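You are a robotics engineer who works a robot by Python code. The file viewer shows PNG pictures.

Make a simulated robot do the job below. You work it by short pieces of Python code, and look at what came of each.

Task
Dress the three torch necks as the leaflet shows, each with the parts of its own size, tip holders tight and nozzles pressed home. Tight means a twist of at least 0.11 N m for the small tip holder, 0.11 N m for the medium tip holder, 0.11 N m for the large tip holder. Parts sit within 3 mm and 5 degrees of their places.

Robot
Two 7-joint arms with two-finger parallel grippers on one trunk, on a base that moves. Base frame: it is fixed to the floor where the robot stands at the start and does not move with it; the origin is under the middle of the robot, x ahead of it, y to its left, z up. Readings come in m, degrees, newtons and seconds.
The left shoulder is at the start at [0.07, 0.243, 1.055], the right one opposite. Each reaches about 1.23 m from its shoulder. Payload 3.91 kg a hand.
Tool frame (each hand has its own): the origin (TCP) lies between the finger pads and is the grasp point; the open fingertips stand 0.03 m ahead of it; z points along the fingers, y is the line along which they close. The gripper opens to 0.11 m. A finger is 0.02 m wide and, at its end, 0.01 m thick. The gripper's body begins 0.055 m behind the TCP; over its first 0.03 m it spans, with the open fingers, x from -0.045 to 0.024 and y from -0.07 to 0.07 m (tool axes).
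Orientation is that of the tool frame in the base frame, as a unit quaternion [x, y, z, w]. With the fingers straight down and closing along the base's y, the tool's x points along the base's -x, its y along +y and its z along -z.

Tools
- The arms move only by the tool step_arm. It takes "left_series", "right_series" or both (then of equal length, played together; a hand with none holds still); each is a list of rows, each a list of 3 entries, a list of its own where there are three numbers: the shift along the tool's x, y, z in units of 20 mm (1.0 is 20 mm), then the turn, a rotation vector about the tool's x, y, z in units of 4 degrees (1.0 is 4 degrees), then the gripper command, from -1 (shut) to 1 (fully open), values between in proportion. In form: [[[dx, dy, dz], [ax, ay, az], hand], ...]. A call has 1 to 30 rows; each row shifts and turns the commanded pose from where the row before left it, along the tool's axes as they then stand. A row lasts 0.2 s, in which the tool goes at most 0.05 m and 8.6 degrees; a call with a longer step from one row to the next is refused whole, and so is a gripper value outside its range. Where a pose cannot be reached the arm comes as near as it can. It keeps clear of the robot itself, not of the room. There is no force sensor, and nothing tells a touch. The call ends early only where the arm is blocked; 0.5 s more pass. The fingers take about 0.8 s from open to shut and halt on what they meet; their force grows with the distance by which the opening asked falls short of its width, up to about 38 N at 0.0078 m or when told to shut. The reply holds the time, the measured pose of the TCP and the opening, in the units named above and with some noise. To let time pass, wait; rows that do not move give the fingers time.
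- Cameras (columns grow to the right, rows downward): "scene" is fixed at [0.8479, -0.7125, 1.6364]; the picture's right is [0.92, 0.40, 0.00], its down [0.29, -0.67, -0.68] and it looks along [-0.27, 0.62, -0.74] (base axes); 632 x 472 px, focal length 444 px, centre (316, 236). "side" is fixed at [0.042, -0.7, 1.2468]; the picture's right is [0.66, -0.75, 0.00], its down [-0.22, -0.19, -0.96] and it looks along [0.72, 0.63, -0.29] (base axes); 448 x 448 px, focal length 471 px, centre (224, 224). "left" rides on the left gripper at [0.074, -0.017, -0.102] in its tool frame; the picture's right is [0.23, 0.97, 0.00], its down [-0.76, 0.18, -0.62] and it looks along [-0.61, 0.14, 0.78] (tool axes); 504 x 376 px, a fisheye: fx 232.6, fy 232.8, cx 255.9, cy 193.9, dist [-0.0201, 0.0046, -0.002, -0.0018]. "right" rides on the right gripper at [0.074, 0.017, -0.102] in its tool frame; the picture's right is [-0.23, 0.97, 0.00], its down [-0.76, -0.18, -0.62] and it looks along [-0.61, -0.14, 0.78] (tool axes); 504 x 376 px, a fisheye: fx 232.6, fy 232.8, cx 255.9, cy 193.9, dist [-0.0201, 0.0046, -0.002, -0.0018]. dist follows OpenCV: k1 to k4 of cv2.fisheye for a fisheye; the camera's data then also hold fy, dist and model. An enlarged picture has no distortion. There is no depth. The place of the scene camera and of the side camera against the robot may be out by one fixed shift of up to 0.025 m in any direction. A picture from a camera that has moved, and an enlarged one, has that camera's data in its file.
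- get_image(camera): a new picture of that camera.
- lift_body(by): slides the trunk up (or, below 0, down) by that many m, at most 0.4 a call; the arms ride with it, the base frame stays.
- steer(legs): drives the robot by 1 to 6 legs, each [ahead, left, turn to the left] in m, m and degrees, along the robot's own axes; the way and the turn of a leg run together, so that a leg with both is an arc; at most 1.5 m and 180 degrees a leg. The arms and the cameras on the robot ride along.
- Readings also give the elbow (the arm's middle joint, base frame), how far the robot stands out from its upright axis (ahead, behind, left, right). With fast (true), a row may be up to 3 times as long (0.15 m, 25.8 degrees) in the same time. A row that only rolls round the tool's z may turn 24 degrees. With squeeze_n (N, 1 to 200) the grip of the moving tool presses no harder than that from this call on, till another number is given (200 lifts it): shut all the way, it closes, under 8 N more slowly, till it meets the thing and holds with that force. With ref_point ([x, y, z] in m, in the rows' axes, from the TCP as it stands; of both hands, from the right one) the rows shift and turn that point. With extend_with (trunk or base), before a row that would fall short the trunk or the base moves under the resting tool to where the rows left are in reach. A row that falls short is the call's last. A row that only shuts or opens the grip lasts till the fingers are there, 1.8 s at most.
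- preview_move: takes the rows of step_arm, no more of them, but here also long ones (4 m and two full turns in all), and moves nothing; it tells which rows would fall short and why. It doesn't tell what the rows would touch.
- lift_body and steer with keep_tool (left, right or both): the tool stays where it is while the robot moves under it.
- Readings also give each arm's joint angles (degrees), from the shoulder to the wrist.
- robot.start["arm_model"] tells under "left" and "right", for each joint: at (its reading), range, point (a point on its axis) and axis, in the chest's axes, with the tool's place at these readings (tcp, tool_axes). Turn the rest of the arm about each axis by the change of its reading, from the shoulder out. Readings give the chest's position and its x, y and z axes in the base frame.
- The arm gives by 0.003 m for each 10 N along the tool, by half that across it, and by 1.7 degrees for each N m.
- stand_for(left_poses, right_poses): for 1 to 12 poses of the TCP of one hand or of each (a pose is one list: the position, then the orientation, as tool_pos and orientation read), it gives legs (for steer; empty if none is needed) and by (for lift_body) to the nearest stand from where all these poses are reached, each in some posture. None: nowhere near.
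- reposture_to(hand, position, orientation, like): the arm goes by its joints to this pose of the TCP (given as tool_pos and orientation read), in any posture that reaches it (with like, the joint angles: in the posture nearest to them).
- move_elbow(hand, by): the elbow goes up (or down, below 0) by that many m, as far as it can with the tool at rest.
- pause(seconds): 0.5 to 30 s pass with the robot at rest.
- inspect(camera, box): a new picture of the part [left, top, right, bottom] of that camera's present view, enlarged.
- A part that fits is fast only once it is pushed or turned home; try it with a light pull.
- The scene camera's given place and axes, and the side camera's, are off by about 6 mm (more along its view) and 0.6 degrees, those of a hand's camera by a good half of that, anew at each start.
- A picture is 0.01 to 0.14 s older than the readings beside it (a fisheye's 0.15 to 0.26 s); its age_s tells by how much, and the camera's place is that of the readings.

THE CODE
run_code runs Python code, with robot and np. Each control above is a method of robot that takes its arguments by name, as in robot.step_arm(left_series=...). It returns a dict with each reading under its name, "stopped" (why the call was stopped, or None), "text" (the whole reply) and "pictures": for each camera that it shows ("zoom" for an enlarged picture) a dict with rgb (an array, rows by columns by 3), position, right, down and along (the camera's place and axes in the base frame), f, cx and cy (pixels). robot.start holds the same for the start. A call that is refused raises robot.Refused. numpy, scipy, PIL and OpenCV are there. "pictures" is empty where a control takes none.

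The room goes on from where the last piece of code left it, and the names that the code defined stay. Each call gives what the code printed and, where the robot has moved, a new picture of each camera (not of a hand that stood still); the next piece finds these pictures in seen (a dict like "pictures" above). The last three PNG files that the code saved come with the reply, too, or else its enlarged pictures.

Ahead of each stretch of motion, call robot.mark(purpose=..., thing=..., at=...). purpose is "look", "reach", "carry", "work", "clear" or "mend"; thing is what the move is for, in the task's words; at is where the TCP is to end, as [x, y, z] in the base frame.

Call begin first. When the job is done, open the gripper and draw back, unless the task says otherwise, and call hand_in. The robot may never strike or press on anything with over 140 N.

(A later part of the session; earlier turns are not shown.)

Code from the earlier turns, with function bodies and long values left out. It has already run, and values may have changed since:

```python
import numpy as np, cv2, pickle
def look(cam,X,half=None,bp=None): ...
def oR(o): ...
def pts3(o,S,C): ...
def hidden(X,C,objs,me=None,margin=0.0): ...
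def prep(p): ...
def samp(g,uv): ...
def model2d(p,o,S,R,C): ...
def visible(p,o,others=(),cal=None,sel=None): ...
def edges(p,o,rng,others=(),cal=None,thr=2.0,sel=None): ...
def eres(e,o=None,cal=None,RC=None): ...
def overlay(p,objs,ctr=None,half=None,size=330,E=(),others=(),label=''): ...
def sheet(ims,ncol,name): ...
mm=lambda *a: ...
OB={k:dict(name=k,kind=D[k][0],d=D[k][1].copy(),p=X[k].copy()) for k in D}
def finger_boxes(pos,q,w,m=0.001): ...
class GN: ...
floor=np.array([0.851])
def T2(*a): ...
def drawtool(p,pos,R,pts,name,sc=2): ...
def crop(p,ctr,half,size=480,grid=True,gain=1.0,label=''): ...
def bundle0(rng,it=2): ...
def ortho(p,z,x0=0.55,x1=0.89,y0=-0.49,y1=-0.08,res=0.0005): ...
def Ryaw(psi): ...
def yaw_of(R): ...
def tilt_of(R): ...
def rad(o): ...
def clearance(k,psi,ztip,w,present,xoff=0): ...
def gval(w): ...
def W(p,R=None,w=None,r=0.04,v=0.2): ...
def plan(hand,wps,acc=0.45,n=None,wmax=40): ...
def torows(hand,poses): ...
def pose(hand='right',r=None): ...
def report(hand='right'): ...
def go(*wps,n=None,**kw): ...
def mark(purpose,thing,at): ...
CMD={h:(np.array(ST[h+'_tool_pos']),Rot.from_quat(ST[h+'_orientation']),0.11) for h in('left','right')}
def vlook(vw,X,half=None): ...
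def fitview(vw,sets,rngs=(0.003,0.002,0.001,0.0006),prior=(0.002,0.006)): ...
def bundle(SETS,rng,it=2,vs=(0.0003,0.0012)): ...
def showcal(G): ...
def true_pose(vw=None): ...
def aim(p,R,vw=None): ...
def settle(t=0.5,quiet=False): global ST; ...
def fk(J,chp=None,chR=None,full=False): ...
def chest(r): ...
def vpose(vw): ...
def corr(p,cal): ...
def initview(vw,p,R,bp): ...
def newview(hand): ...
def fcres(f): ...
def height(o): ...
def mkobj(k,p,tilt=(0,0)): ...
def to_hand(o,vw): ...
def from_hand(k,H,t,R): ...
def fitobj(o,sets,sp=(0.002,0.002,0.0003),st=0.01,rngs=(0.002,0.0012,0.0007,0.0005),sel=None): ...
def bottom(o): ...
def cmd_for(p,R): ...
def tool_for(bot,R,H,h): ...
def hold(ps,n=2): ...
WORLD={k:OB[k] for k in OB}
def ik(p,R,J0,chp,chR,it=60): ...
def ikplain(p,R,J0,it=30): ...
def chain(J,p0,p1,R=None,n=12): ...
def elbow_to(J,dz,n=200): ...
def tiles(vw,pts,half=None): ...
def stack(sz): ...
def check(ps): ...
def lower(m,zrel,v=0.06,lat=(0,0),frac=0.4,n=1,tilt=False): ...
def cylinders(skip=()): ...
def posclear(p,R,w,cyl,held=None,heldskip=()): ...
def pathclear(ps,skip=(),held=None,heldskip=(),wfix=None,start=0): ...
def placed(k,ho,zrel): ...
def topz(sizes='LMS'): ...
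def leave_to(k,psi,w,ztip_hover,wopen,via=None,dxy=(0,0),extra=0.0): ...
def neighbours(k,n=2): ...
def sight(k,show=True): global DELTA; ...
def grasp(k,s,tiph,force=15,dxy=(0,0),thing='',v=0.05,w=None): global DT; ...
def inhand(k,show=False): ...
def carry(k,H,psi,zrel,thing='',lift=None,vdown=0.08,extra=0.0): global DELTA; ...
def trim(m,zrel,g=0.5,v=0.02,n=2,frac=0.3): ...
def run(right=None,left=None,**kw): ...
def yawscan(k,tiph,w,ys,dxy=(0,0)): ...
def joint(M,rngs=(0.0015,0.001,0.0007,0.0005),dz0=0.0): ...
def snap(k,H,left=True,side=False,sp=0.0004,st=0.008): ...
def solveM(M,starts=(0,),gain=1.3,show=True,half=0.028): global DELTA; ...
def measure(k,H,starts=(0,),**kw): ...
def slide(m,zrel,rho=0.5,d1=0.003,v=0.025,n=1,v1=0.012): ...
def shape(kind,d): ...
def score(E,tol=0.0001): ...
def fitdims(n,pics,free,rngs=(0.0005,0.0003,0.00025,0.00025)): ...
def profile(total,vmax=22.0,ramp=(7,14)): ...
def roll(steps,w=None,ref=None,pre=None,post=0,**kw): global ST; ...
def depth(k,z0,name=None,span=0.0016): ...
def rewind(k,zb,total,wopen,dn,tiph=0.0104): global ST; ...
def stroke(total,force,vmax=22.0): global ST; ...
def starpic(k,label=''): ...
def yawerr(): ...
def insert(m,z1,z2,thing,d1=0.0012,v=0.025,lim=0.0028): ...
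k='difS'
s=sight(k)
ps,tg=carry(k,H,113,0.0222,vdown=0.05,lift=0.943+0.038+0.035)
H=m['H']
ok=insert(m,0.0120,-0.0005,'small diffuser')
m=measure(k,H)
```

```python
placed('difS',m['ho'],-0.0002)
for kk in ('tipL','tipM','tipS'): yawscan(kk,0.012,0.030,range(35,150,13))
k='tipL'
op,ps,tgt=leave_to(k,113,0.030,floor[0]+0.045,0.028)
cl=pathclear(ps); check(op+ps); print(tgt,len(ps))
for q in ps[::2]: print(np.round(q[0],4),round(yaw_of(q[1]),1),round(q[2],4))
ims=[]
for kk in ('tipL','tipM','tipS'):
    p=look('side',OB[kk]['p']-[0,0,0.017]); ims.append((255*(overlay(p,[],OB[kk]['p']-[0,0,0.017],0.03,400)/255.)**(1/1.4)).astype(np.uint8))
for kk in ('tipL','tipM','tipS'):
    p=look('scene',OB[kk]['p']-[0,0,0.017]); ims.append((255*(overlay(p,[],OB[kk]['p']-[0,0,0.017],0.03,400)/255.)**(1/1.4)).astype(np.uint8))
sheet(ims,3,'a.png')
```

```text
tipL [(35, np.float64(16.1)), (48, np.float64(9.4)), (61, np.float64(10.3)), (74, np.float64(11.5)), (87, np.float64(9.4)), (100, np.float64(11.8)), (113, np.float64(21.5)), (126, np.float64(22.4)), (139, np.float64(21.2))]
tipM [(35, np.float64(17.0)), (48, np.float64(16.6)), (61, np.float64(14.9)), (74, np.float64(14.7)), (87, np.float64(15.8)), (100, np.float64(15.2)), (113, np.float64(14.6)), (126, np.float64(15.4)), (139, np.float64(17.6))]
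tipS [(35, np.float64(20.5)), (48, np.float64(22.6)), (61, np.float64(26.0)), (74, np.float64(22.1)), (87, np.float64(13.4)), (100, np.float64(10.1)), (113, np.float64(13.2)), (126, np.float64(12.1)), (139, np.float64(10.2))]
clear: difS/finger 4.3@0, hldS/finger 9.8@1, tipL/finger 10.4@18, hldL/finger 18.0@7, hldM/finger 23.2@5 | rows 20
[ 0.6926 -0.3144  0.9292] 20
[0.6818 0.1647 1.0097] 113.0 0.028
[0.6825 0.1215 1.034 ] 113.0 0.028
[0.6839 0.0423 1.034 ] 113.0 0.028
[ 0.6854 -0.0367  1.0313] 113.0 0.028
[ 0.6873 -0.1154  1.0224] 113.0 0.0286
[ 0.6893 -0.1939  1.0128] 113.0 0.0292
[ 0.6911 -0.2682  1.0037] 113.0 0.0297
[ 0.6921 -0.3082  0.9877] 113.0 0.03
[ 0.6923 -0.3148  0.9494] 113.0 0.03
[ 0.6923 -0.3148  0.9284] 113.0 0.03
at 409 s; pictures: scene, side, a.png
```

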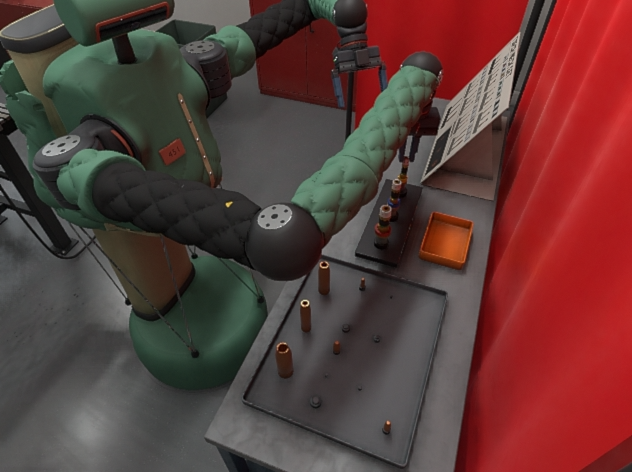

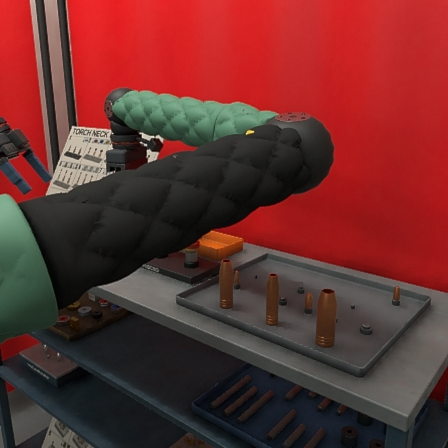

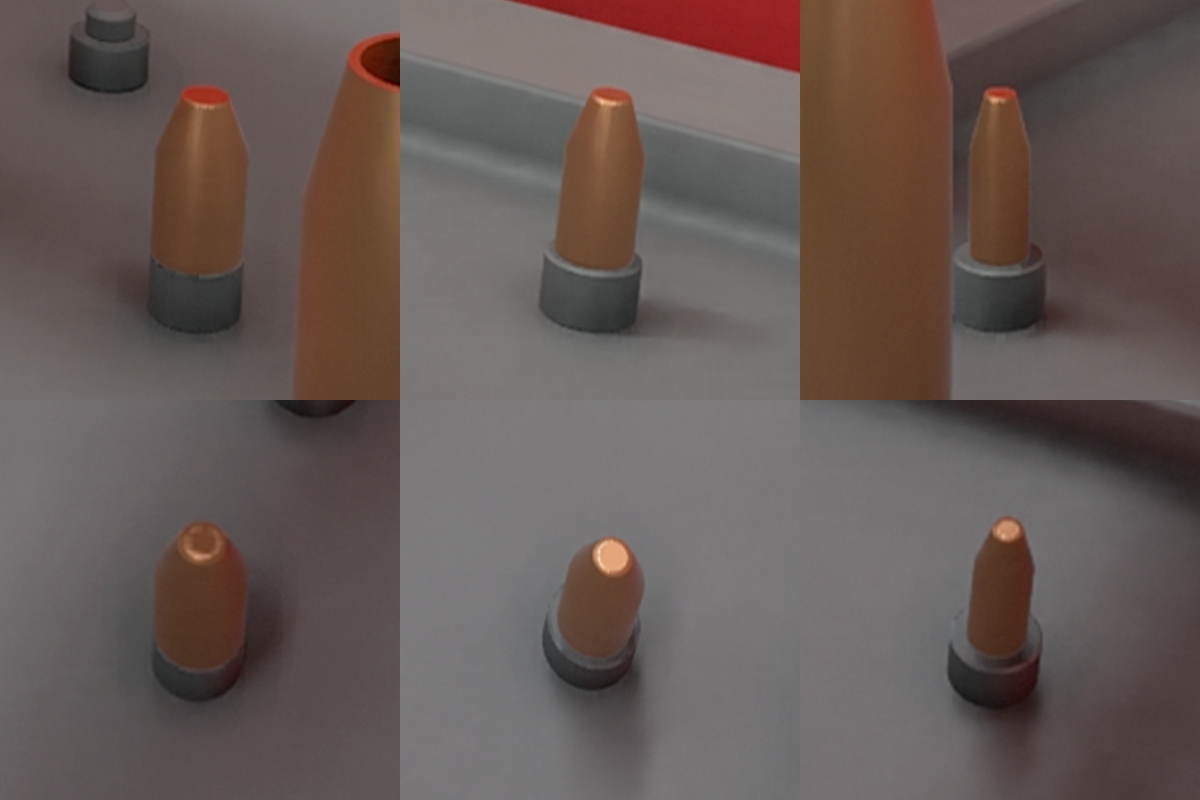

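```python
op,ps,tgt=leave_to(k,113,0.030,floor[0]+0.038,0.028)
cl=pathclear(ps); check(op+ps)
mark('clear','small diffuser',CMD['right'][0]); run(right=op,quiet=True)
mark('reach','large contact tip',tgt); run(right=ps); settle(quiet=True); s=sight(k)
```

```text
clear: difS/finger 4.3@0, tipL/finger 8.1@19, hldS/finger 9.0@1, hldL/finger 17.9@7, difL/finger 23.0@8 | rows 21
right t=414.5 pos [ 0.6914 -0.3136  0.9238] err mm [-0.89  1.2   2.42] rot err [-0.22 -0.13  0.  ] yaw 113.0 w 29.3 J [ 94.   61.  -87.4 115.2  93.9 -94.6 -58.6] 
tipL tool-part xy mm [-1.2 -0.2] tips over floor 38.7 tilt [-0.11  0.27] part shift [-0.02  0.02 -0.  ] view c [-0.28 -0.56  0.  ] DELTA [-0.9   0.2   1.51] [-0.27 -0.11  0.02] ['tipL', 'nozS']
at 415 s; pictures: scene, right, side, a.png
```

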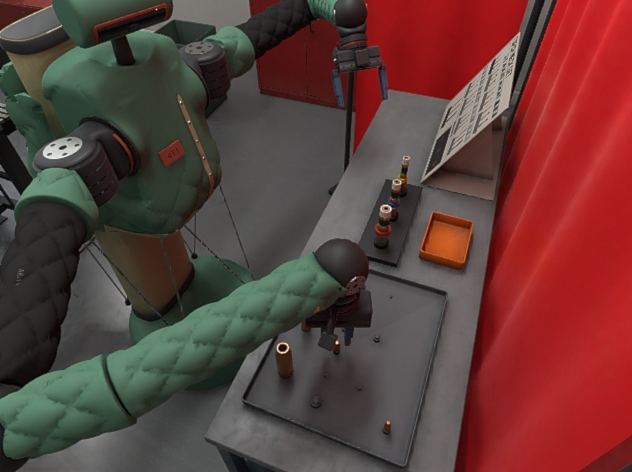

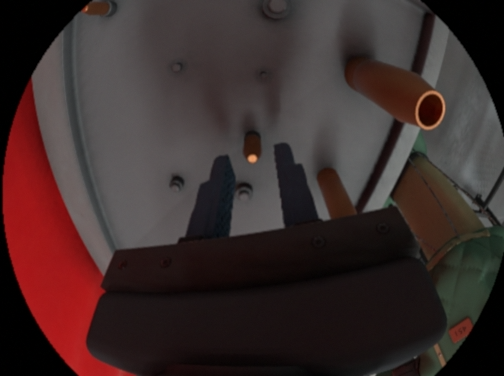

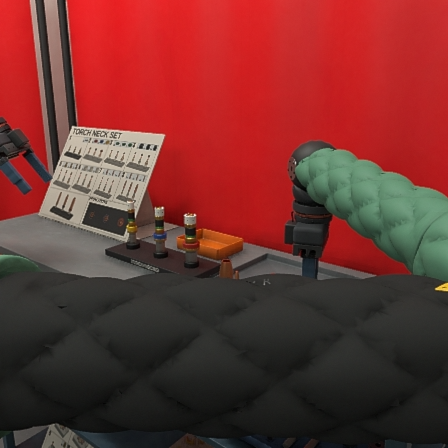

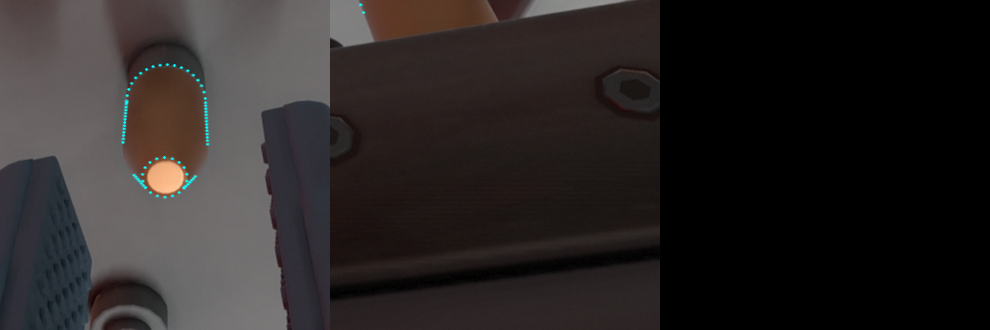

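```python
grasp(k,s,0.0135,force=12,thing='large contact tip'); H=inhand(k)
ps,tg=carry(k,H,113,0.0222,vdown=0.05)
for q in ps: print(np.round(q[0],4),round(yaw_of(q[1]),1),round(q[2],4))
```

```text
clear: nozS/body 21.2@2, peg/finger 31.3@0 | rows 4
right t=417.8 pos [ 0.6906 -0.3134  0.899 ] err mm [-2.03  1.32  2.33] rot err [0.06 0.1  0.  ] yaw 113.0 w 12.9 J [ 92.1  61.1 -87.8 115.3  92.5 -93.  -58.7] 
tipL in hand [ 0.28 -0.21  9.99] axis [-0.12  0.12] bottom beyond tips 15.0 shift [-1.91  0.36  0.07] w 12.9 d 13.7
clear: hldL/finger 19.4@15, nozS/body 25.9@1, peg/finger 31.6@1, peg/held 38.5@2, difL/finger 43.1@10 | rows 17
[ 0.6926 -0.3147  0.9055] 113.0 0.0
[ 0.6926 -0.3147  0.9309] 113.0 0.0
[ 0.6926 -0.3147  0.9606] 113.0 0.0
[ 0.6926 -0.3133  0.9901] 113.0 0.0
[ 0.6924 -0.2938  1.0115] 113.0 0.0
[ 0.6919 -0.2561  1.02  ] 113.0 0.0
[ 0.6914 -0.2174  1.0279] 113.0 0.0
[ 0.6909 -0.1787  1.0359] 113.0 0.0
[ 0.6904 -0.14    1.0438] 113.0 0.0
[ 0.6899 -0.1012  1.0514] 113.0 0.0
[ 0.6895 -0.0675  1.0561] 113.0 0.0
[ 0.6892 -0.0441  1.057 ] 113.0 0.0
[ 0.6891 -0.0315  1.0538] 113.0 0.0
[ 0.689  -0.0263  1.0456] 113.0 0.0
[ 0.689  -0.0255  1.0358] 113.0 0.0
[ 0.689  -0.0255  1.0306] 113.0 0.0
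[ 0.689  -0.0255  1.0306] 113.0 0.0
at 418 s; pictures: scene, right, side, b.png
```

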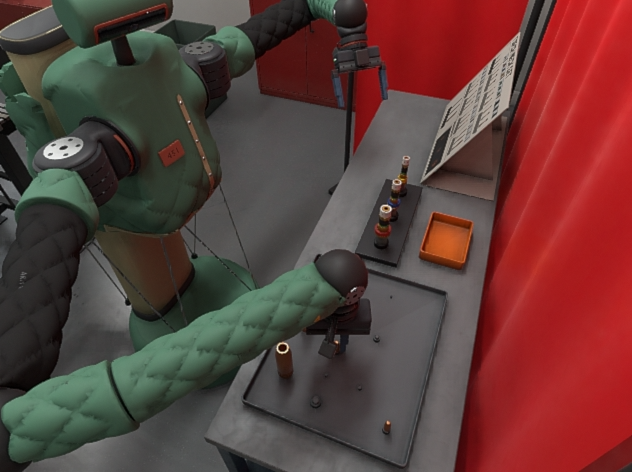

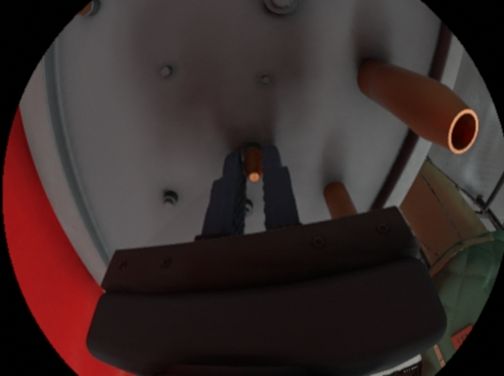

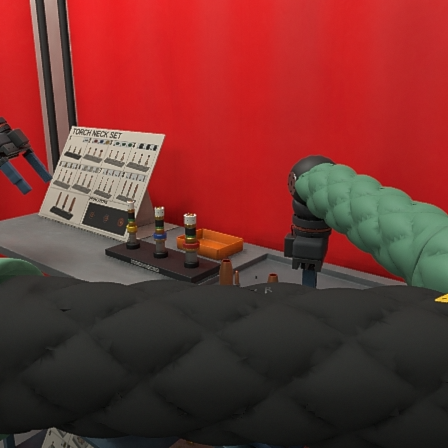

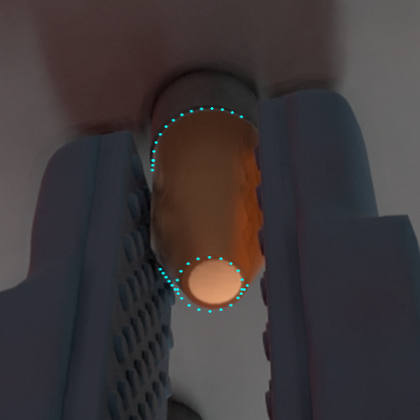

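```python
mark('carry','large contact tip',tg); run(right=ps); settle(quiet=True)
m=measure(k,H,sp=0.0004,st=0.01)
sheet([(255*(overlay(p,[],bottom(m['ho'])+[0,0,0.004],0.02,500)/255.)**(1/1.4)).astype(np.uint8) for p in m['show']],3,'b.png')
```

```text
right t=421.6 pos [ 0.6903 -0.0243  1.0317] err mm [1.32 1.23 1.12] rot err [0.06 0.1  0.  ] yaw 113.0 w 12.9 J [100.6  32.3 -83.9 108.2 102.1 -98.  -35.7] 
tipL bottom-neck top mm [ 0.75  0.57 22.64] tilt [-0.69 -0.38] in-hand change [0.09 0.46 0.1 ] | med res  right 0.07(47) right 0.06(42) left 0.13(37) scene 0.12(41)
   view c [ 0.24 -0.04  0.36] DELTA [2.12 1.46 1.44] [0.01 0.1  0.  ]
at 422 s; pictures: scene, right, side, a.png, b.png
```

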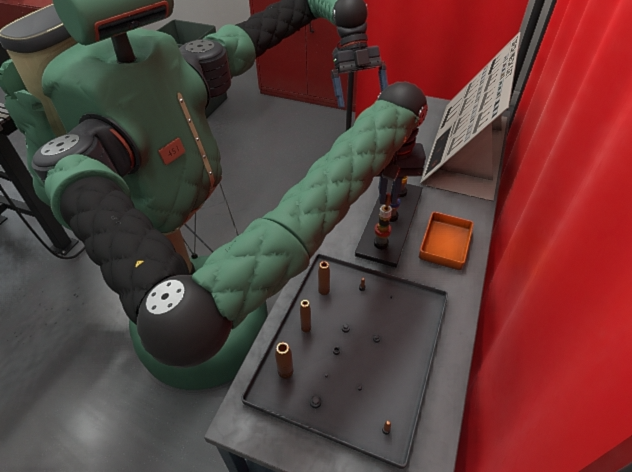

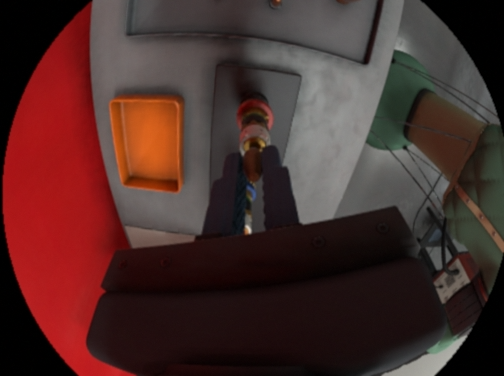

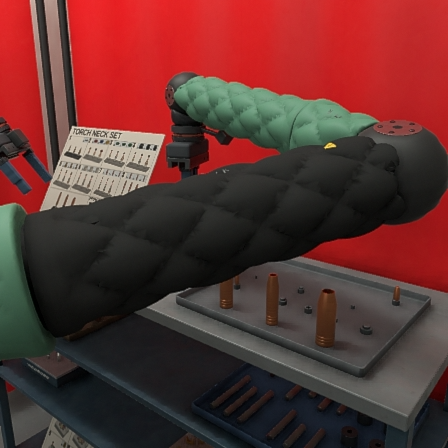

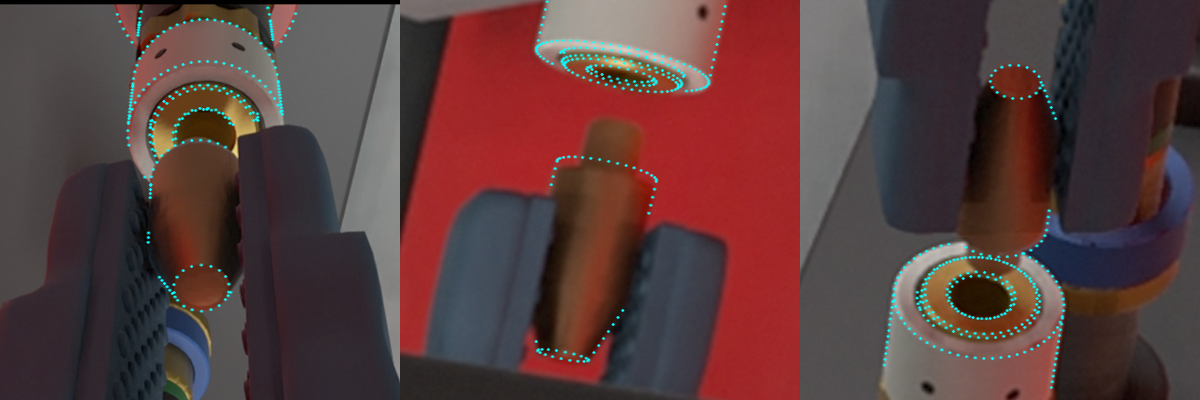

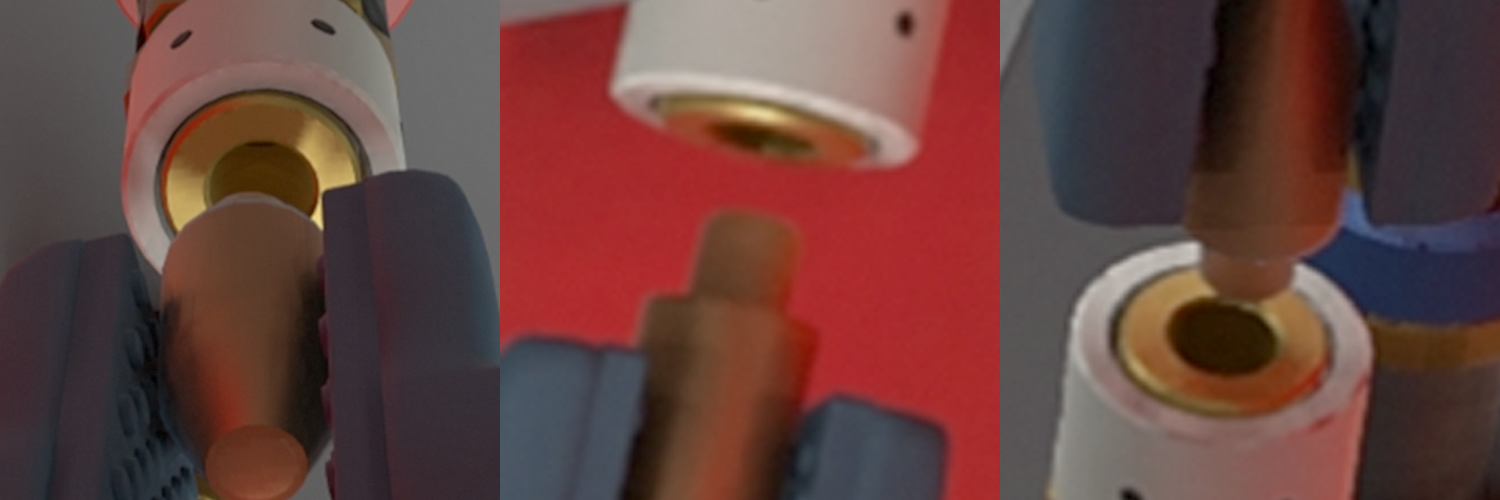

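```python
_shape2=shape
def shape(kind,d):
    if kind=='tip' and len(d)==6:
        rt,ro,lt,l,rs,h=d; c=0.0006
        return [(0,0),(rt,0),(ro,-lt),(ro,-l),(rs,-l),(rs,-h+c),(rs-c,-h),(0,-h)],[(rt,0),(ro,-l),(rs-c,-h)],[((rt,0),(ro,-lt)),((ro,-lt),(ro,-l)),((rs,-l),(rs,-h+c))]
    return _shape2(kind,d)
_height=height
def height(o): return o['d'][5] if o['kind']=='tip' and len(o['d'])==6 else _height(o)
OB['tipL']['d']=np.array([0.00346,0.00687,0.009,0.0257,0.0040,0.0335])
M=snap(k,m['H'],sp=0.0004,st=0.01); m=solveM(M)
ho=m['ho']; d0=ho['d'].copy()
for rng in (0.001,0.0007,0.0005):
    E=[e for e in (edges(p,ho,rng,list(WORLD.values())+m['fb']) for p,_ in m['pics']) if e]
    G=GN(); G.var('d',ho['d']); G.var('p',ho['p']); G.var('t',ho['tilt'],1e-4); p0=ho['p'].copy(); t0=ho['tilt'].copy()
    G.fac(['d'],lambda:(ho['d']-d0)/0.001); G.fac(['p'],lambda:(ho['p']-p0)/0.0005); G.fac(['t'],lambda:(ho['tilt']-t0)/0.02)
    for e in E: G.fac(['d','p','t'],lambda e=e:eres(e)*e['mpp']/0.0003,0.5)
    G.solve(2)
print(ho['d']*1000,G.sd('d')*1000,(bottom(ho)-OB['neckL']['p'])*1000,np.degrees(ho['tilt']), (WORLD['hldL']['p']-OB['neckL']['p'])*1000)
sheet([(255*(overlay(p,[ho]+stack('L'),ho['p']-[0,0,0.024],0.028,500,others=m['fb'])/255.)**(1/1.4)).astype(np.uint8) for p in m['show']],3,'b.png')
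```

```text
tipL bottom-neck top mm [ 0.94  0.18 24.46] tilt [-1.02 -0.28] in-hand change [ 0.26  0.09 -0.28] | med res  right 0.04(47) right 0.03(43) left 0.16(68) scene 0.11(48)
   view c [ 0.25 -0.1   0.4 ] DELTA [2.13 1.41 1.48] [0.03 0.11 0.01]
[ 3.4376  6.8818  9.1943 25.7107  3.8217 33.6664] [0.0501 0.0953 0.5268 0.1524 0.089  0.165 ] [ 0.9535  0.1858 24.3868] [-1.0377 -0.4223] [-0.2149  0.2937 16.8097]
at 422 s; pictures: a.png, b.png
```

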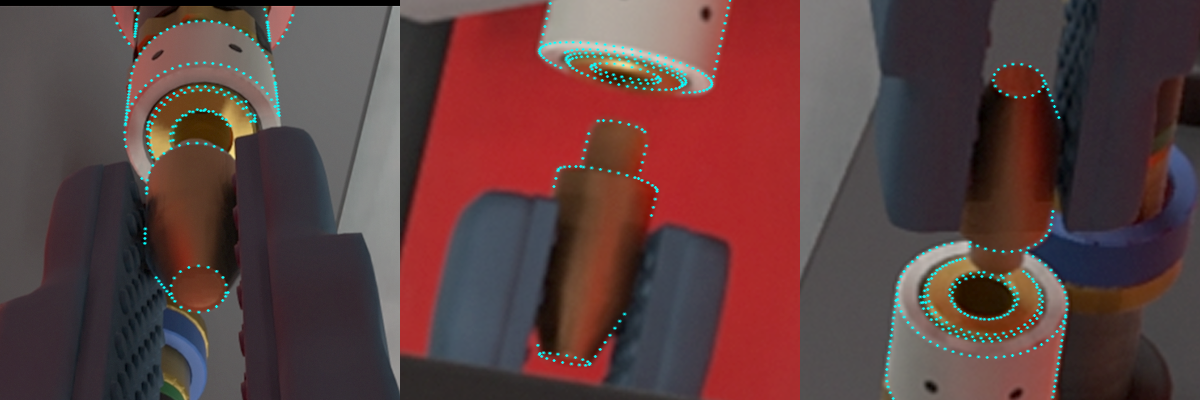

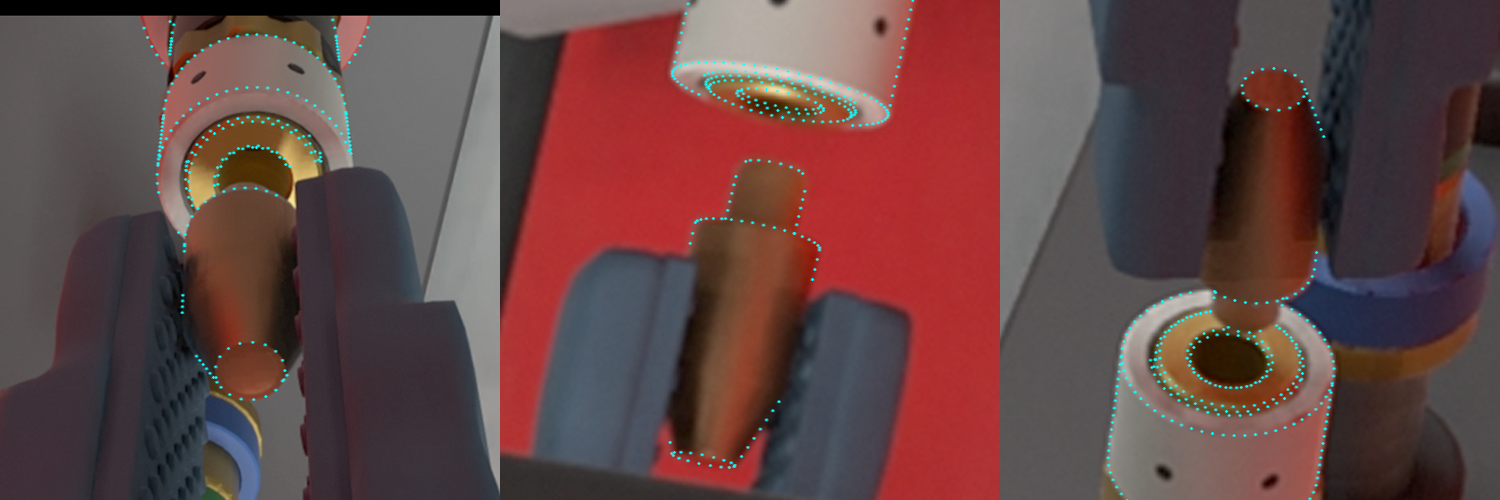

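```python
def onhld(m):
    sz=m['k'][-1]; hl=WORLD['hld'+sz]; nk=OB['neck'+sz]; m2=dict(m); m2['off']=bottom(m['ho'])-np.r_[hl['p'][:2],nk['p'][2]]; print('vs holder',np.round(m2['off']*1000,2),'holder top',round((hl['p'][2]-nk['p'][2])*1000,2)); return m2
H=to_hand(ho,m['vh']); ok=insert(onhld(m),0.0118,0.0085,'large contact tip',d1=0.003); print(ok)
m=measure(k,H); _=onhld(m)
```

```text
vs holder [ 1.17 -0.11 24.39] holder top 16.81
right t=424.0 pos [ 0.6897 -0.0235  1.0206] err mm [1.47 1.77 2.42] rot err [ 0.19 -0.13  0.  ] yaw 113.0 w 12.9 J [100.7  32.6 -84.9 108.8 101.7 -96.8 -35.7] 
right t=424.7 pos [ 0.6898 -0.0245  1.0184] err mm [1.57 0.77 3.52] rot err [ 0.13 -0.22  0.  ] yaw 113.0 w 12.9 J [100.5  32.5 -85.  108.9 101.4 -96.7 -35.6] 
True
tipL bottom-neck top mm [ 0.09  0.55 10.16] tilt [-1.75  0.67] in-hand change [-0.44 -0.08  0.05] | med res  right 0.14(42) right 0.09(29) left 0.19(44) scene 0.16(41)
   view c [ 0.88  0.36 -0.24] DELTA [1.66 1.71 2.99] [ 0.07 -0.12 -0.02]
vs holder [ 0.1   0.04 10.16] holder top 16.45
at 425 s; pictures: scene, right, side, a.png
```

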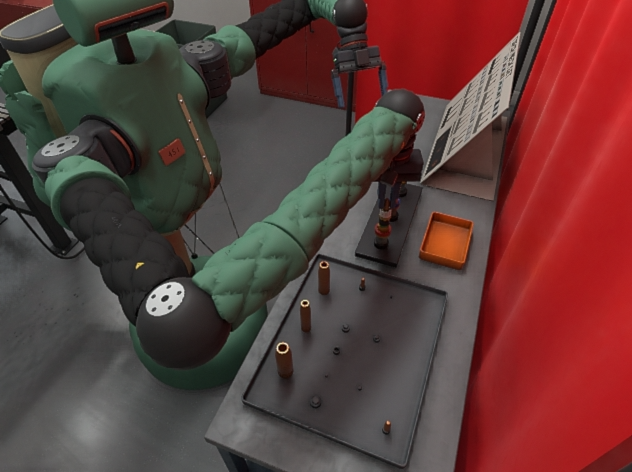

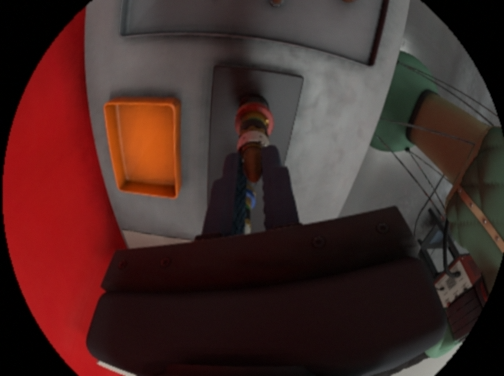

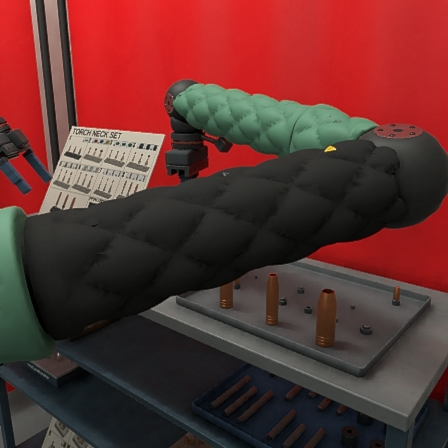

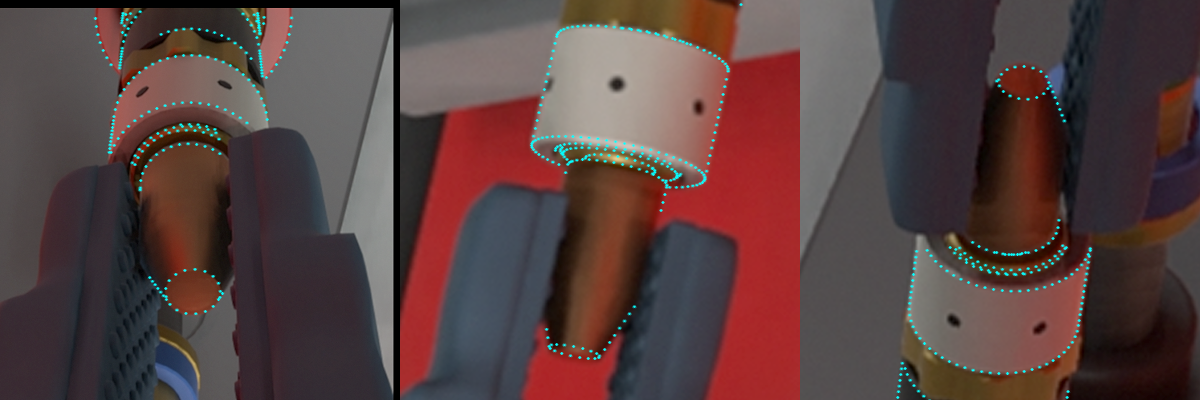

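```python
nk=OB['neckL']; X=nk['p']+[0,0,0.018]
vL=m['vL']; P=[vlook(m['vh'],X,31),vlook(vL,X,31),look('scene',X)]
sheet([(255*(overlay(p,[],X,0.015,520)/255.)**(1/1.5)).astype(np.uint8) for p in P],3,'b.png')
for n,o in WORLD.items():
    if o.get('on'): print(n,np.round((o['p']-OB['neck'+n[-1]]['p'])*1000,2))
```

```text
ringL [ -0.47  -0.61 -42.77]
ringM [  0.41   0.37 -42.82]
ringS [ -0.74  -0.12 -42.66]
grnL [  0.36   0.39 -25.61]
grnM [  0.58  -0.02 -25.41]
grnS [  0.31  -0.11 -25.3 ]
slvL [-0.17  0.02 -8.99]
slvM [ 0.55 -0.21 -8.85]
slvS [ 0.53 -0.1  -8.9 ]
hldL [-0.01  0.51 16.45]
hldM [ 0.54  0.82 16.93]
hldS [-0.09  0.11 17.44]
difL [-0.32  0.5  16.17]
difM [ 0.68 -0.29 16.2 ]
difS [ 0.    0.46 16.13]
at 425 s; pictures: b.png
```

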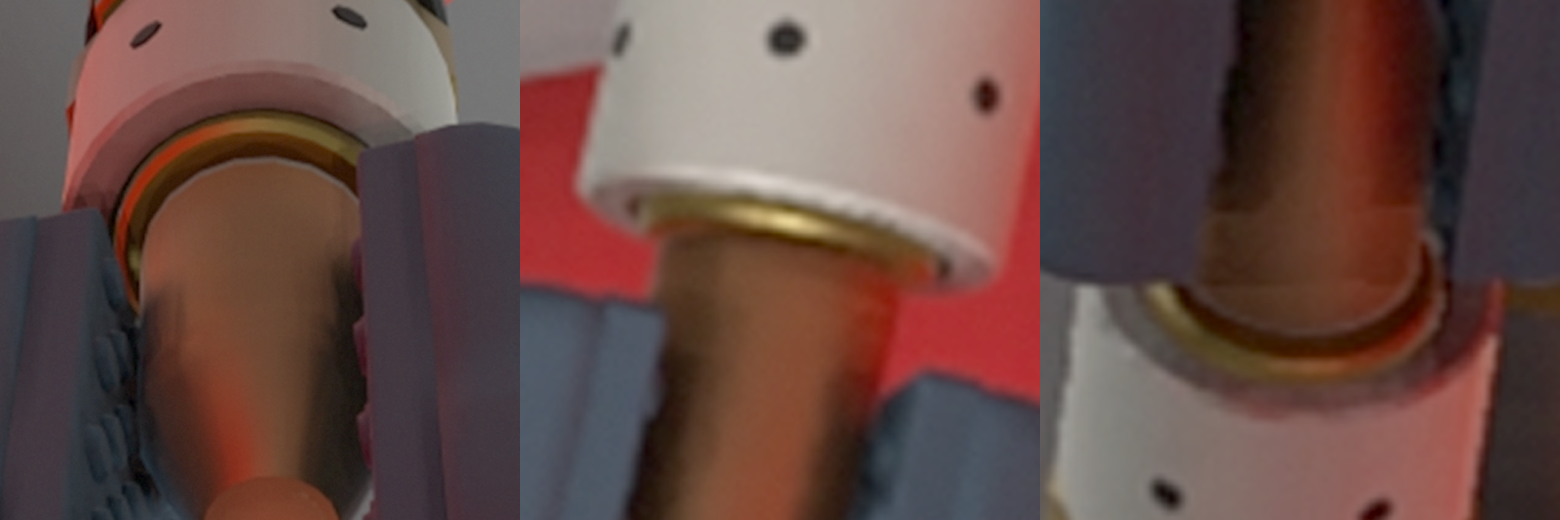

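```python
OB['tipL']['d'][:]=[0.00344,0.00688,0.0092,0.0257,0.00382,0.0337]
OB['tipM']['d']=np.array([0.00282,0.00558,0.0092,0.0257,0.0029,0.0337]); OB['tipS']['d']=np.array([0.00227,0.00445,0.0092,0.0257,0.0024,0.0337])
for kk in ('tipM','tipS'): WORLD[kk]['d']=OB[kk]['d']; print(WORLD[kk] is OB[kk])
def renom():
    for sz in 'LMS':
        nk=OB['neck'+sz]['p']; WORLD['hld'+sz]['p'][:]=nk+[0,0,0.0174]
        WORLD['dif'+sz]['p'][2]=nk[2]+0.0162
renom()
placed('tipL',m['ho'],0.0095); WORLD['tipL']['p'][:2]=OB['neckL']['p'][:2]
print(rad(OB['tipM']))
k='tipM'
for yaw in (113,100,87):
    op,ps,tgt=leave_to(k,yaw,0.028,floor[0]+0.038,0.028)
    cl=pathclear(ps); print(robot.preview_move(right_series=torows('right',op+ps))['text'][:300])
for q in ps[::2]: print(np.round(q[0],4),round(yaw_of(q[1]),1),round(q[2],4))
```

```text
True
True
0.00558
clear: tipL/finger 5.1@1, tipM/finger 8.4@16, difL/finger 37.0@3, hldL/finger 54.1@4, difL/upfinger 61.3@4 | rows 18
every row is in reach
clear: tipL/finger 5.1@1, tipM/finger 8.4@16, difL/finger 37.0@3, hldL/finger 55.0@4, difL/upfinger 62.2@4 | rows 18
every row is in reach
clear: tipL/finger 5.1@1, tipM/finger 8.4@16, difL/finger 37.1@3, hldL/finger 54.8@4, difL/upfinger 61.9@4 | rows 18
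every row is in reach
[ 0.6882 -0.0253  1.0238] 113.0 0.028
[ 0.6973 -0.0514  1.0533] 111.3 0.028
[ 0.7226 -0.1249  1.036 ] 106.4 0.028
[ 0.748  -0.1985  1.0187] 101.6 0.028
[ 0.7733 -0.272   1.0013] 96.8 0.028
[ 0.7987 -0.3455  0.984 ] 91.9 0.028
[ 0.816  -0.3958  0.9715] 87.0 0.028
[ 0.8241 -0.4192  0.9427] 87.0 0.028
[ 0.8244 -0.4201  0.9214] 87.0 0.028
at 425 s; pictures: scene, side
```

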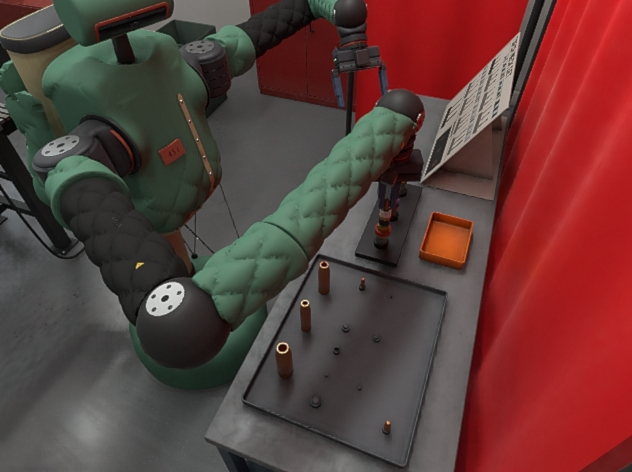

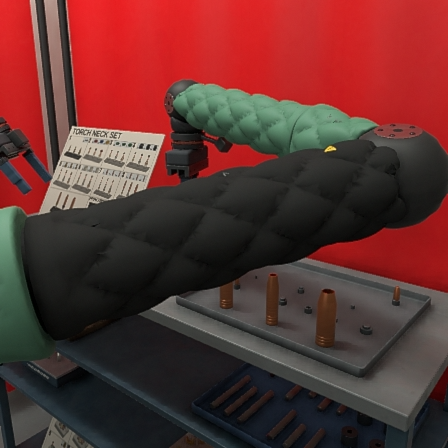

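```python
op,ps,tgt=leave_to(k,113,0.028,floor[0]+0.038,0.030)
cl=pathclear(ps); check(op+ps)
mark('clear','large contact tip',CMD['right'][0]); run(right=op,quiet=True)
mark('reach','medium contact tip',tgt); run(right=ps); settle(quiet=True); s=sight(k)
X=OB['neckL']['p']+[0,0,0.02]; vL=newview('left'); P=[look('scene',X),vlook(vL,X,36),look('side',X)]
sheet([(255*(overlay(p,[],X,0.035,420)/255.)**(1/1.3)).astype(np.uint8) for p in P],3,'b.png')
```

```text
clear: tipL/finger 6.1@1, tipM/finger 8.4@16, difL/finger 37.0@3, hldL/finger 54.2@4, difL/upfinger 61.3@4 | rows 18
right t=430.0 pos [ 0.8238 -0.4198  0.9219] err mm [-0.6   0.34  0.52] rot err [-0.06 -0.1  -0.16] yaw 112.8 w 28.5 J [ 94.1  57.7 -88.7  93.2  92.1 -94.2 -77.3] 
tipM tool-part xy mm [-0.36 -0.57] tips over floor 37.4 tilt [-0.14  0.05] part shift [-0.   -0.02  0.01] view c [ 0.1   0.39 -0.01] DELTA [-0.06 -0.17  0.15] [-0.05 -0.14 -0.1 ] ['tipM']
at 430 s; pictures: scene, right, side, a.png, b.png
```

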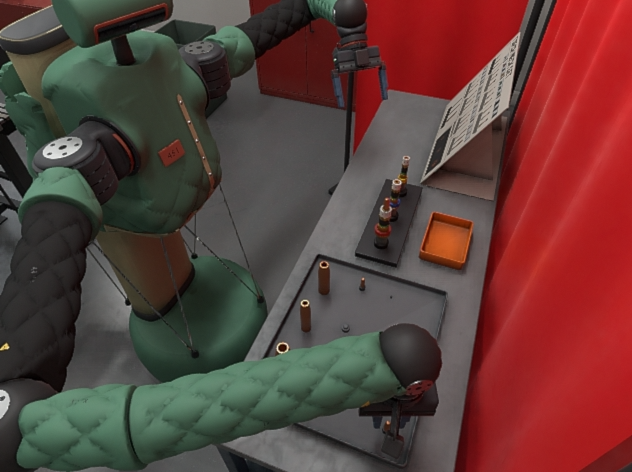

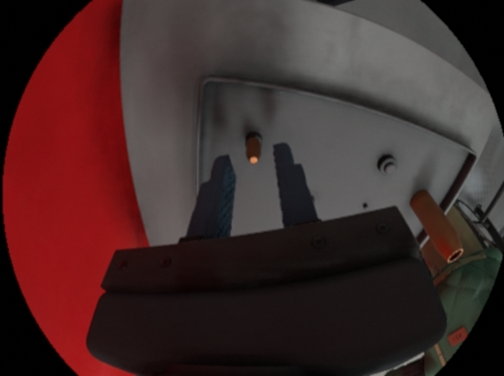

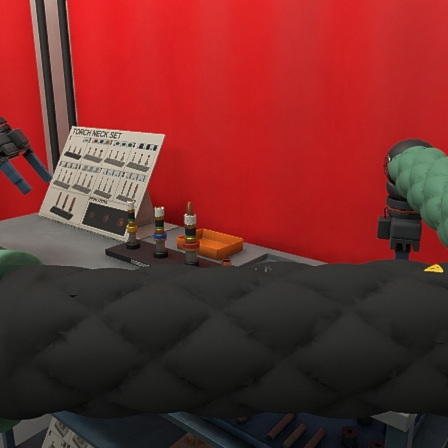

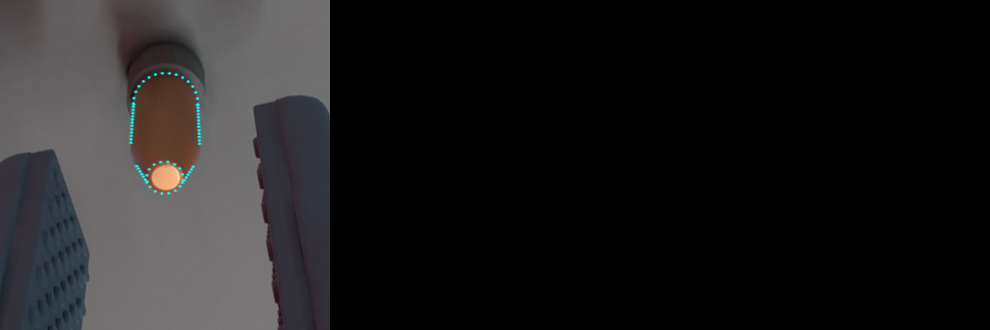

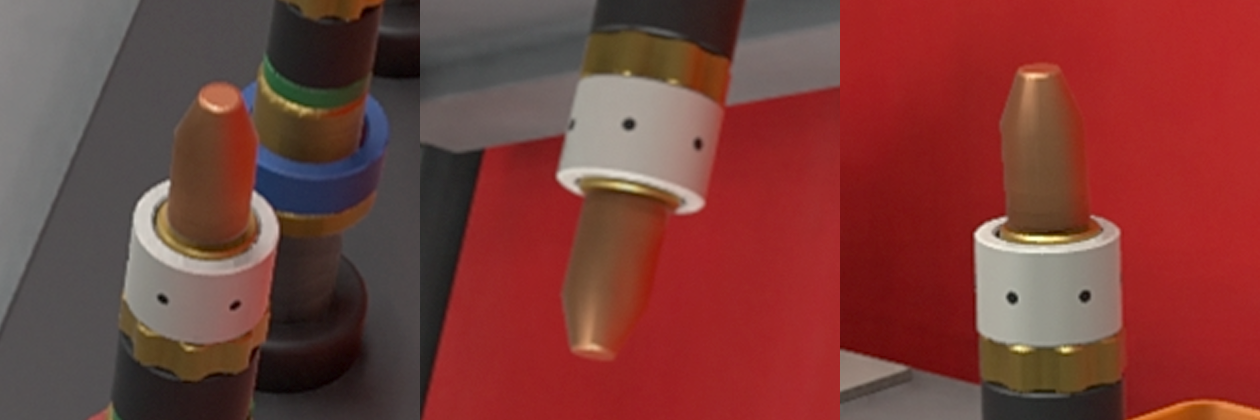

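```python
o=mkobj('tipL',WORLD['tipL']['p']); ls=[(P[1],q,list(WORLD.values())+vL['fb']) for q in stack('L') if q['name']!='tipL']; fitview(vL,ls,prior=(0.0008,0.002))
E,G=fitobj(o,[(p,[q for q in WORLD.values() if q['name']!='tipL']) for p in P],sp=(0.001,0.001,0.001),st=0.03,rngs=(0.001,0.0007,0.0005)); print('tipL',np.round((bottom(o)-OB['neckL']['p'])*1000,2),np.round(np.degrees(o['tilt']),2))
grasp(k,s,0.0135,force=12,thing='medium contact tip'); H=inhand(k)
ps,tg=carry(k,H,113,0.0225,vdown=0.05)
for q in ps[::2]: print(np.round(q[0],4),round(yaw_of(q[1]),1),round(q[2],4))
```

```text
tipL [-0.14  0.29  9.93] [-1.11  0.68]
clear: wall 15.8@2, peg/upfinger 57.3@2 | rows 4
right t=433.7 pos [ 0.8259 -0.4204  0.8962] err mm [ 1.39 -0.41 -0.88] rot err [-0. -0.  0.] yaw 113.0 w 9.7 J [ 92.1  57.7 -88.7  93.2  91.1 -92.7 -77.4] 
tipM in hand [-0.81  0.06  7.36] axis [-0.03  0.04] bottom beyond tips 11.1 shift [0.59 0.13 0.01] w 9.7 d 11.2
clear: hldM/finger 16.2@22, tipL/held 29.5@12, tipL/finger 40.2@12, peg/finger 58.8@2, hldL/finger 59.3@11 | rows 24
[ 0.8245 -0.42    0.9058] 113.0 0.0
[ 0.8212 -0.4083  0.9575] 113.0 0.0
[ 0.8029 -0.3435  0.9836] 113.0 0.0
[ 0.7825 -0.2714  1.0086] 113.0 0.0
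[ 0.7621 -0.1994  1.0337] 113.0 0.0
[ 0.7417 -0.1273  1.0587] 113.0 0.0
[ 0.7208 -0.0535  1.0768] 113.0 0.0
[0.7002 0.0193 1.0785] 113.0 0.0
[0.689  0.0588 1.0774] 113.0 0.0
[0.6863 0.0684 1.0618] 113.0 0.0
[0.6863 0.0684 1.0421] 113.0 0.0
[0.6863 0.0684 1.027 ] 113.0 0.0
at 434 s; pictures: scene, right, side, b.png
```

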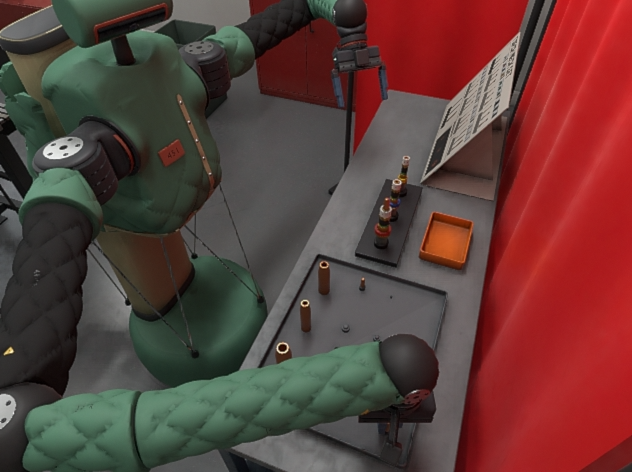

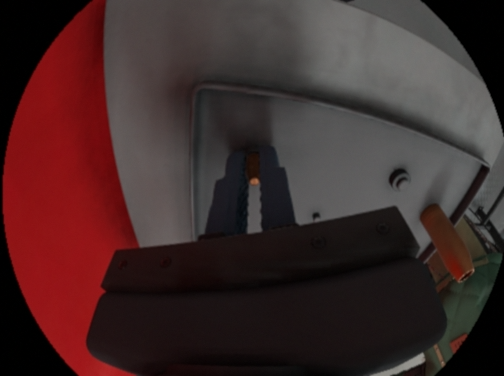

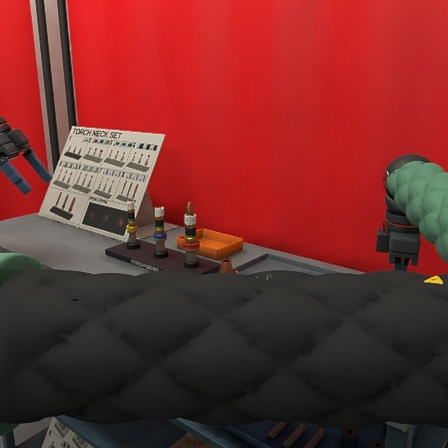

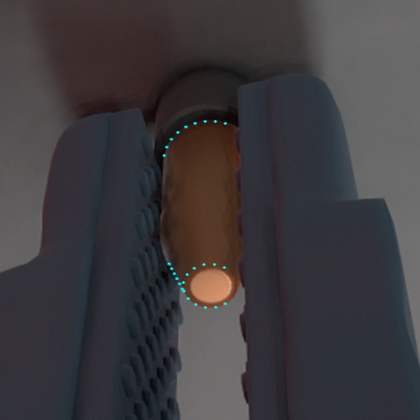

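```python
mark('carry','medium contact tip',tg); run(right=ps); settle(quiet=True)
def fitdims(m,free=(3,4,5)):
    ho=m['ho']; d0=ho['d'].copy()
    for rng in (0.0008,0.0005):
        E=[e for e in (edges(p,ho,rng,list(WORLD.values())+m['fb']) for p,_ in m['pics']) if e]
        G=GN(); G.var('d',ho['d'],free=free); G.var('p',ho['p']); G.var('t',ho['tilt'],1e-4); p0=ho['p'].copy(); t0=ho['tilt'].copy()
        G.fac(['d'],lambda:(ho['d']-d0)/0.0005); G.fac(['p'],lambda:(ho['p']-p0)/0.0005); G.fac(['t'],lambda:(ho['tilt']-t0)/0.02)
        for e in E: G.fac(['d','p','t'],lambda e=e:eres(e)*e['mpp']/0.0003,0.5)
        G.solve(2)
    print('dims',np.round(ho['d']*1000,2),'tilt',np.round(np.degrees(ho['tilt']),2)); m['H']=to_hand(ho,m['vh']); m['off']=bottom(ho)-OB['neck'+m['k'][-1]]['p']
m=measure(k,H,sp=0.0005,st=0.01); fitdims(m,(4,)); _=onhld(m)
sheet([(255*(overlay(p,[m['ho']]+stack(k[-1]),bottom(m['ho'])+[0,0,0.004],0.02,480,others=m['fb'])/255.)**(1/1.4)).astype(np.uint8) for p in m['show']],3,'a.png')
```

```text
right t=438.7 pos [0.6878 0.069  1.0277] err mm [1.51 0.62 0.72] rot err [-0.1   0.06  0.  ] yaw 113.0 w 9.7 J [101.7  22.9 -85.2 103.5 102.3 -96.3 -31.2] 
tipM bottom-neck top mm [-0.05  0.89 22.55] tilt [-0.07 -0.17] in-hand change [-0.16  0.09  0.18] | med res  right 0.07(26) left 0.10(48) scene 0.11(35)
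   view c [-0.09  0.55 -0.04] DELTA [1.39 1.59 1.13] [-0.08  0.07 -0.1 ]
dims [ 2.82  5.58  9.2  25.7   2.83 33.7 ] tilt [-0.08 -0.26]
vs holder [-0.09  0.82 22.52] holder top 17.44
at 439 s; pictures: scene, right, side, a.png
```

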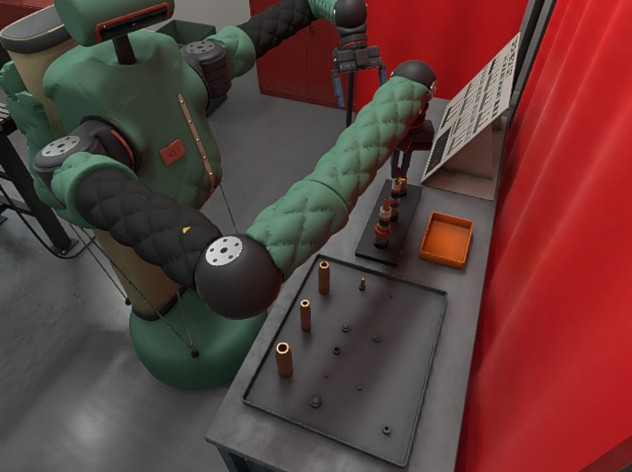

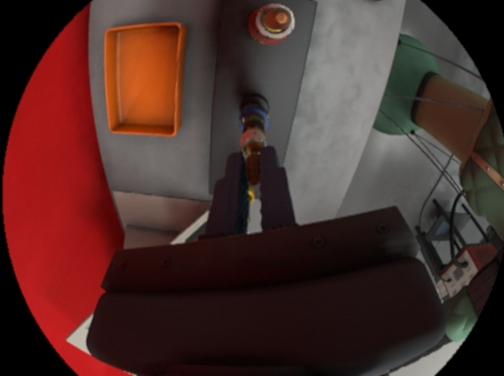

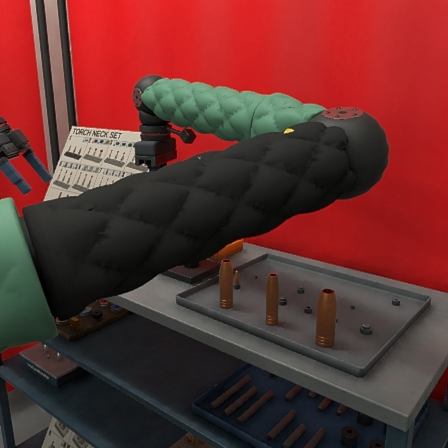

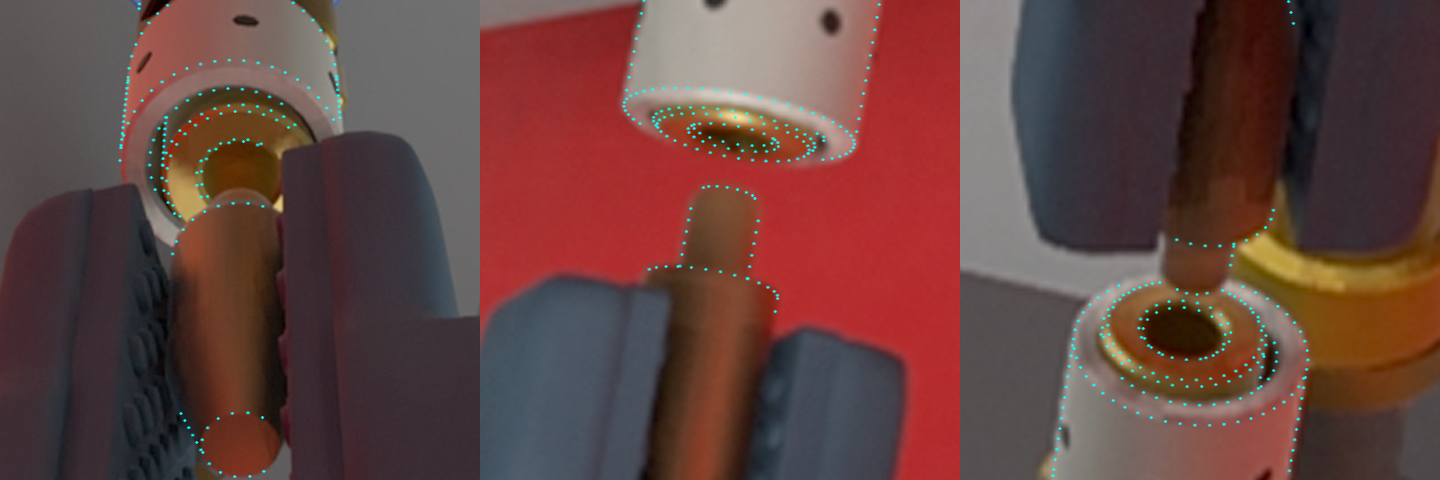

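```python
H=m['H']; ok=insert(onhld(m),0.0120,0.0082,'medium contact tip',d1=0.0015); print(ok)
renom(); m=measure(k,H); _=onhld(m)
X=OB['neck'+k[-1]]['p']+[0,0,0.018]; P=[vlook(m['vh'],X,31),vlook(m['vL'],X,31),look('scene',X)]
sheet([(255*(overlay(p,[],X,0.015,420)/255.)**(1/1.5)).astype(np.uint8) for p in P],3,'b.png')
```

```text
vs holder [-0.09  0.82 22.52] holder top 17.44
right t=440.6 pos [0.6864 0.0709 1.0189] err mm [-0.03  3.1   2.43] rot err [-0.41 -0.   -0.16] yaw 112.8 w 9.8 J [101.1  22.8 -85.5 103.7 101.6 -96.1 -31. ] 
right t=441.3 pos [0.6868 0.0697 1.0148] err mm [0.37 1.9  2.13] rot err [-0.45  0.16 -0.16] yaw 112.8 w 10.2 J [100.9  22.8 -85.7 103.8 101.4 -96.  -31. ] 
True
tipM bottom-neck top mm [-0.01  0.67  9.9 ] tilt [-0.5   0.31] in-hand change [-0.17  0.01 -0.17] | med res  right 0.19(28) left 0.14(30) scene 0.21(29)
   view c [0.49 0.65 0.14] DELTA [1.14 2.12 2.65] [-0.3   0.11 -0.17]
vs holder [0.02 0.37 9.9 ] holder top 17.31
at 442 s; pictures: scene, right, side, a.png, b.png
```

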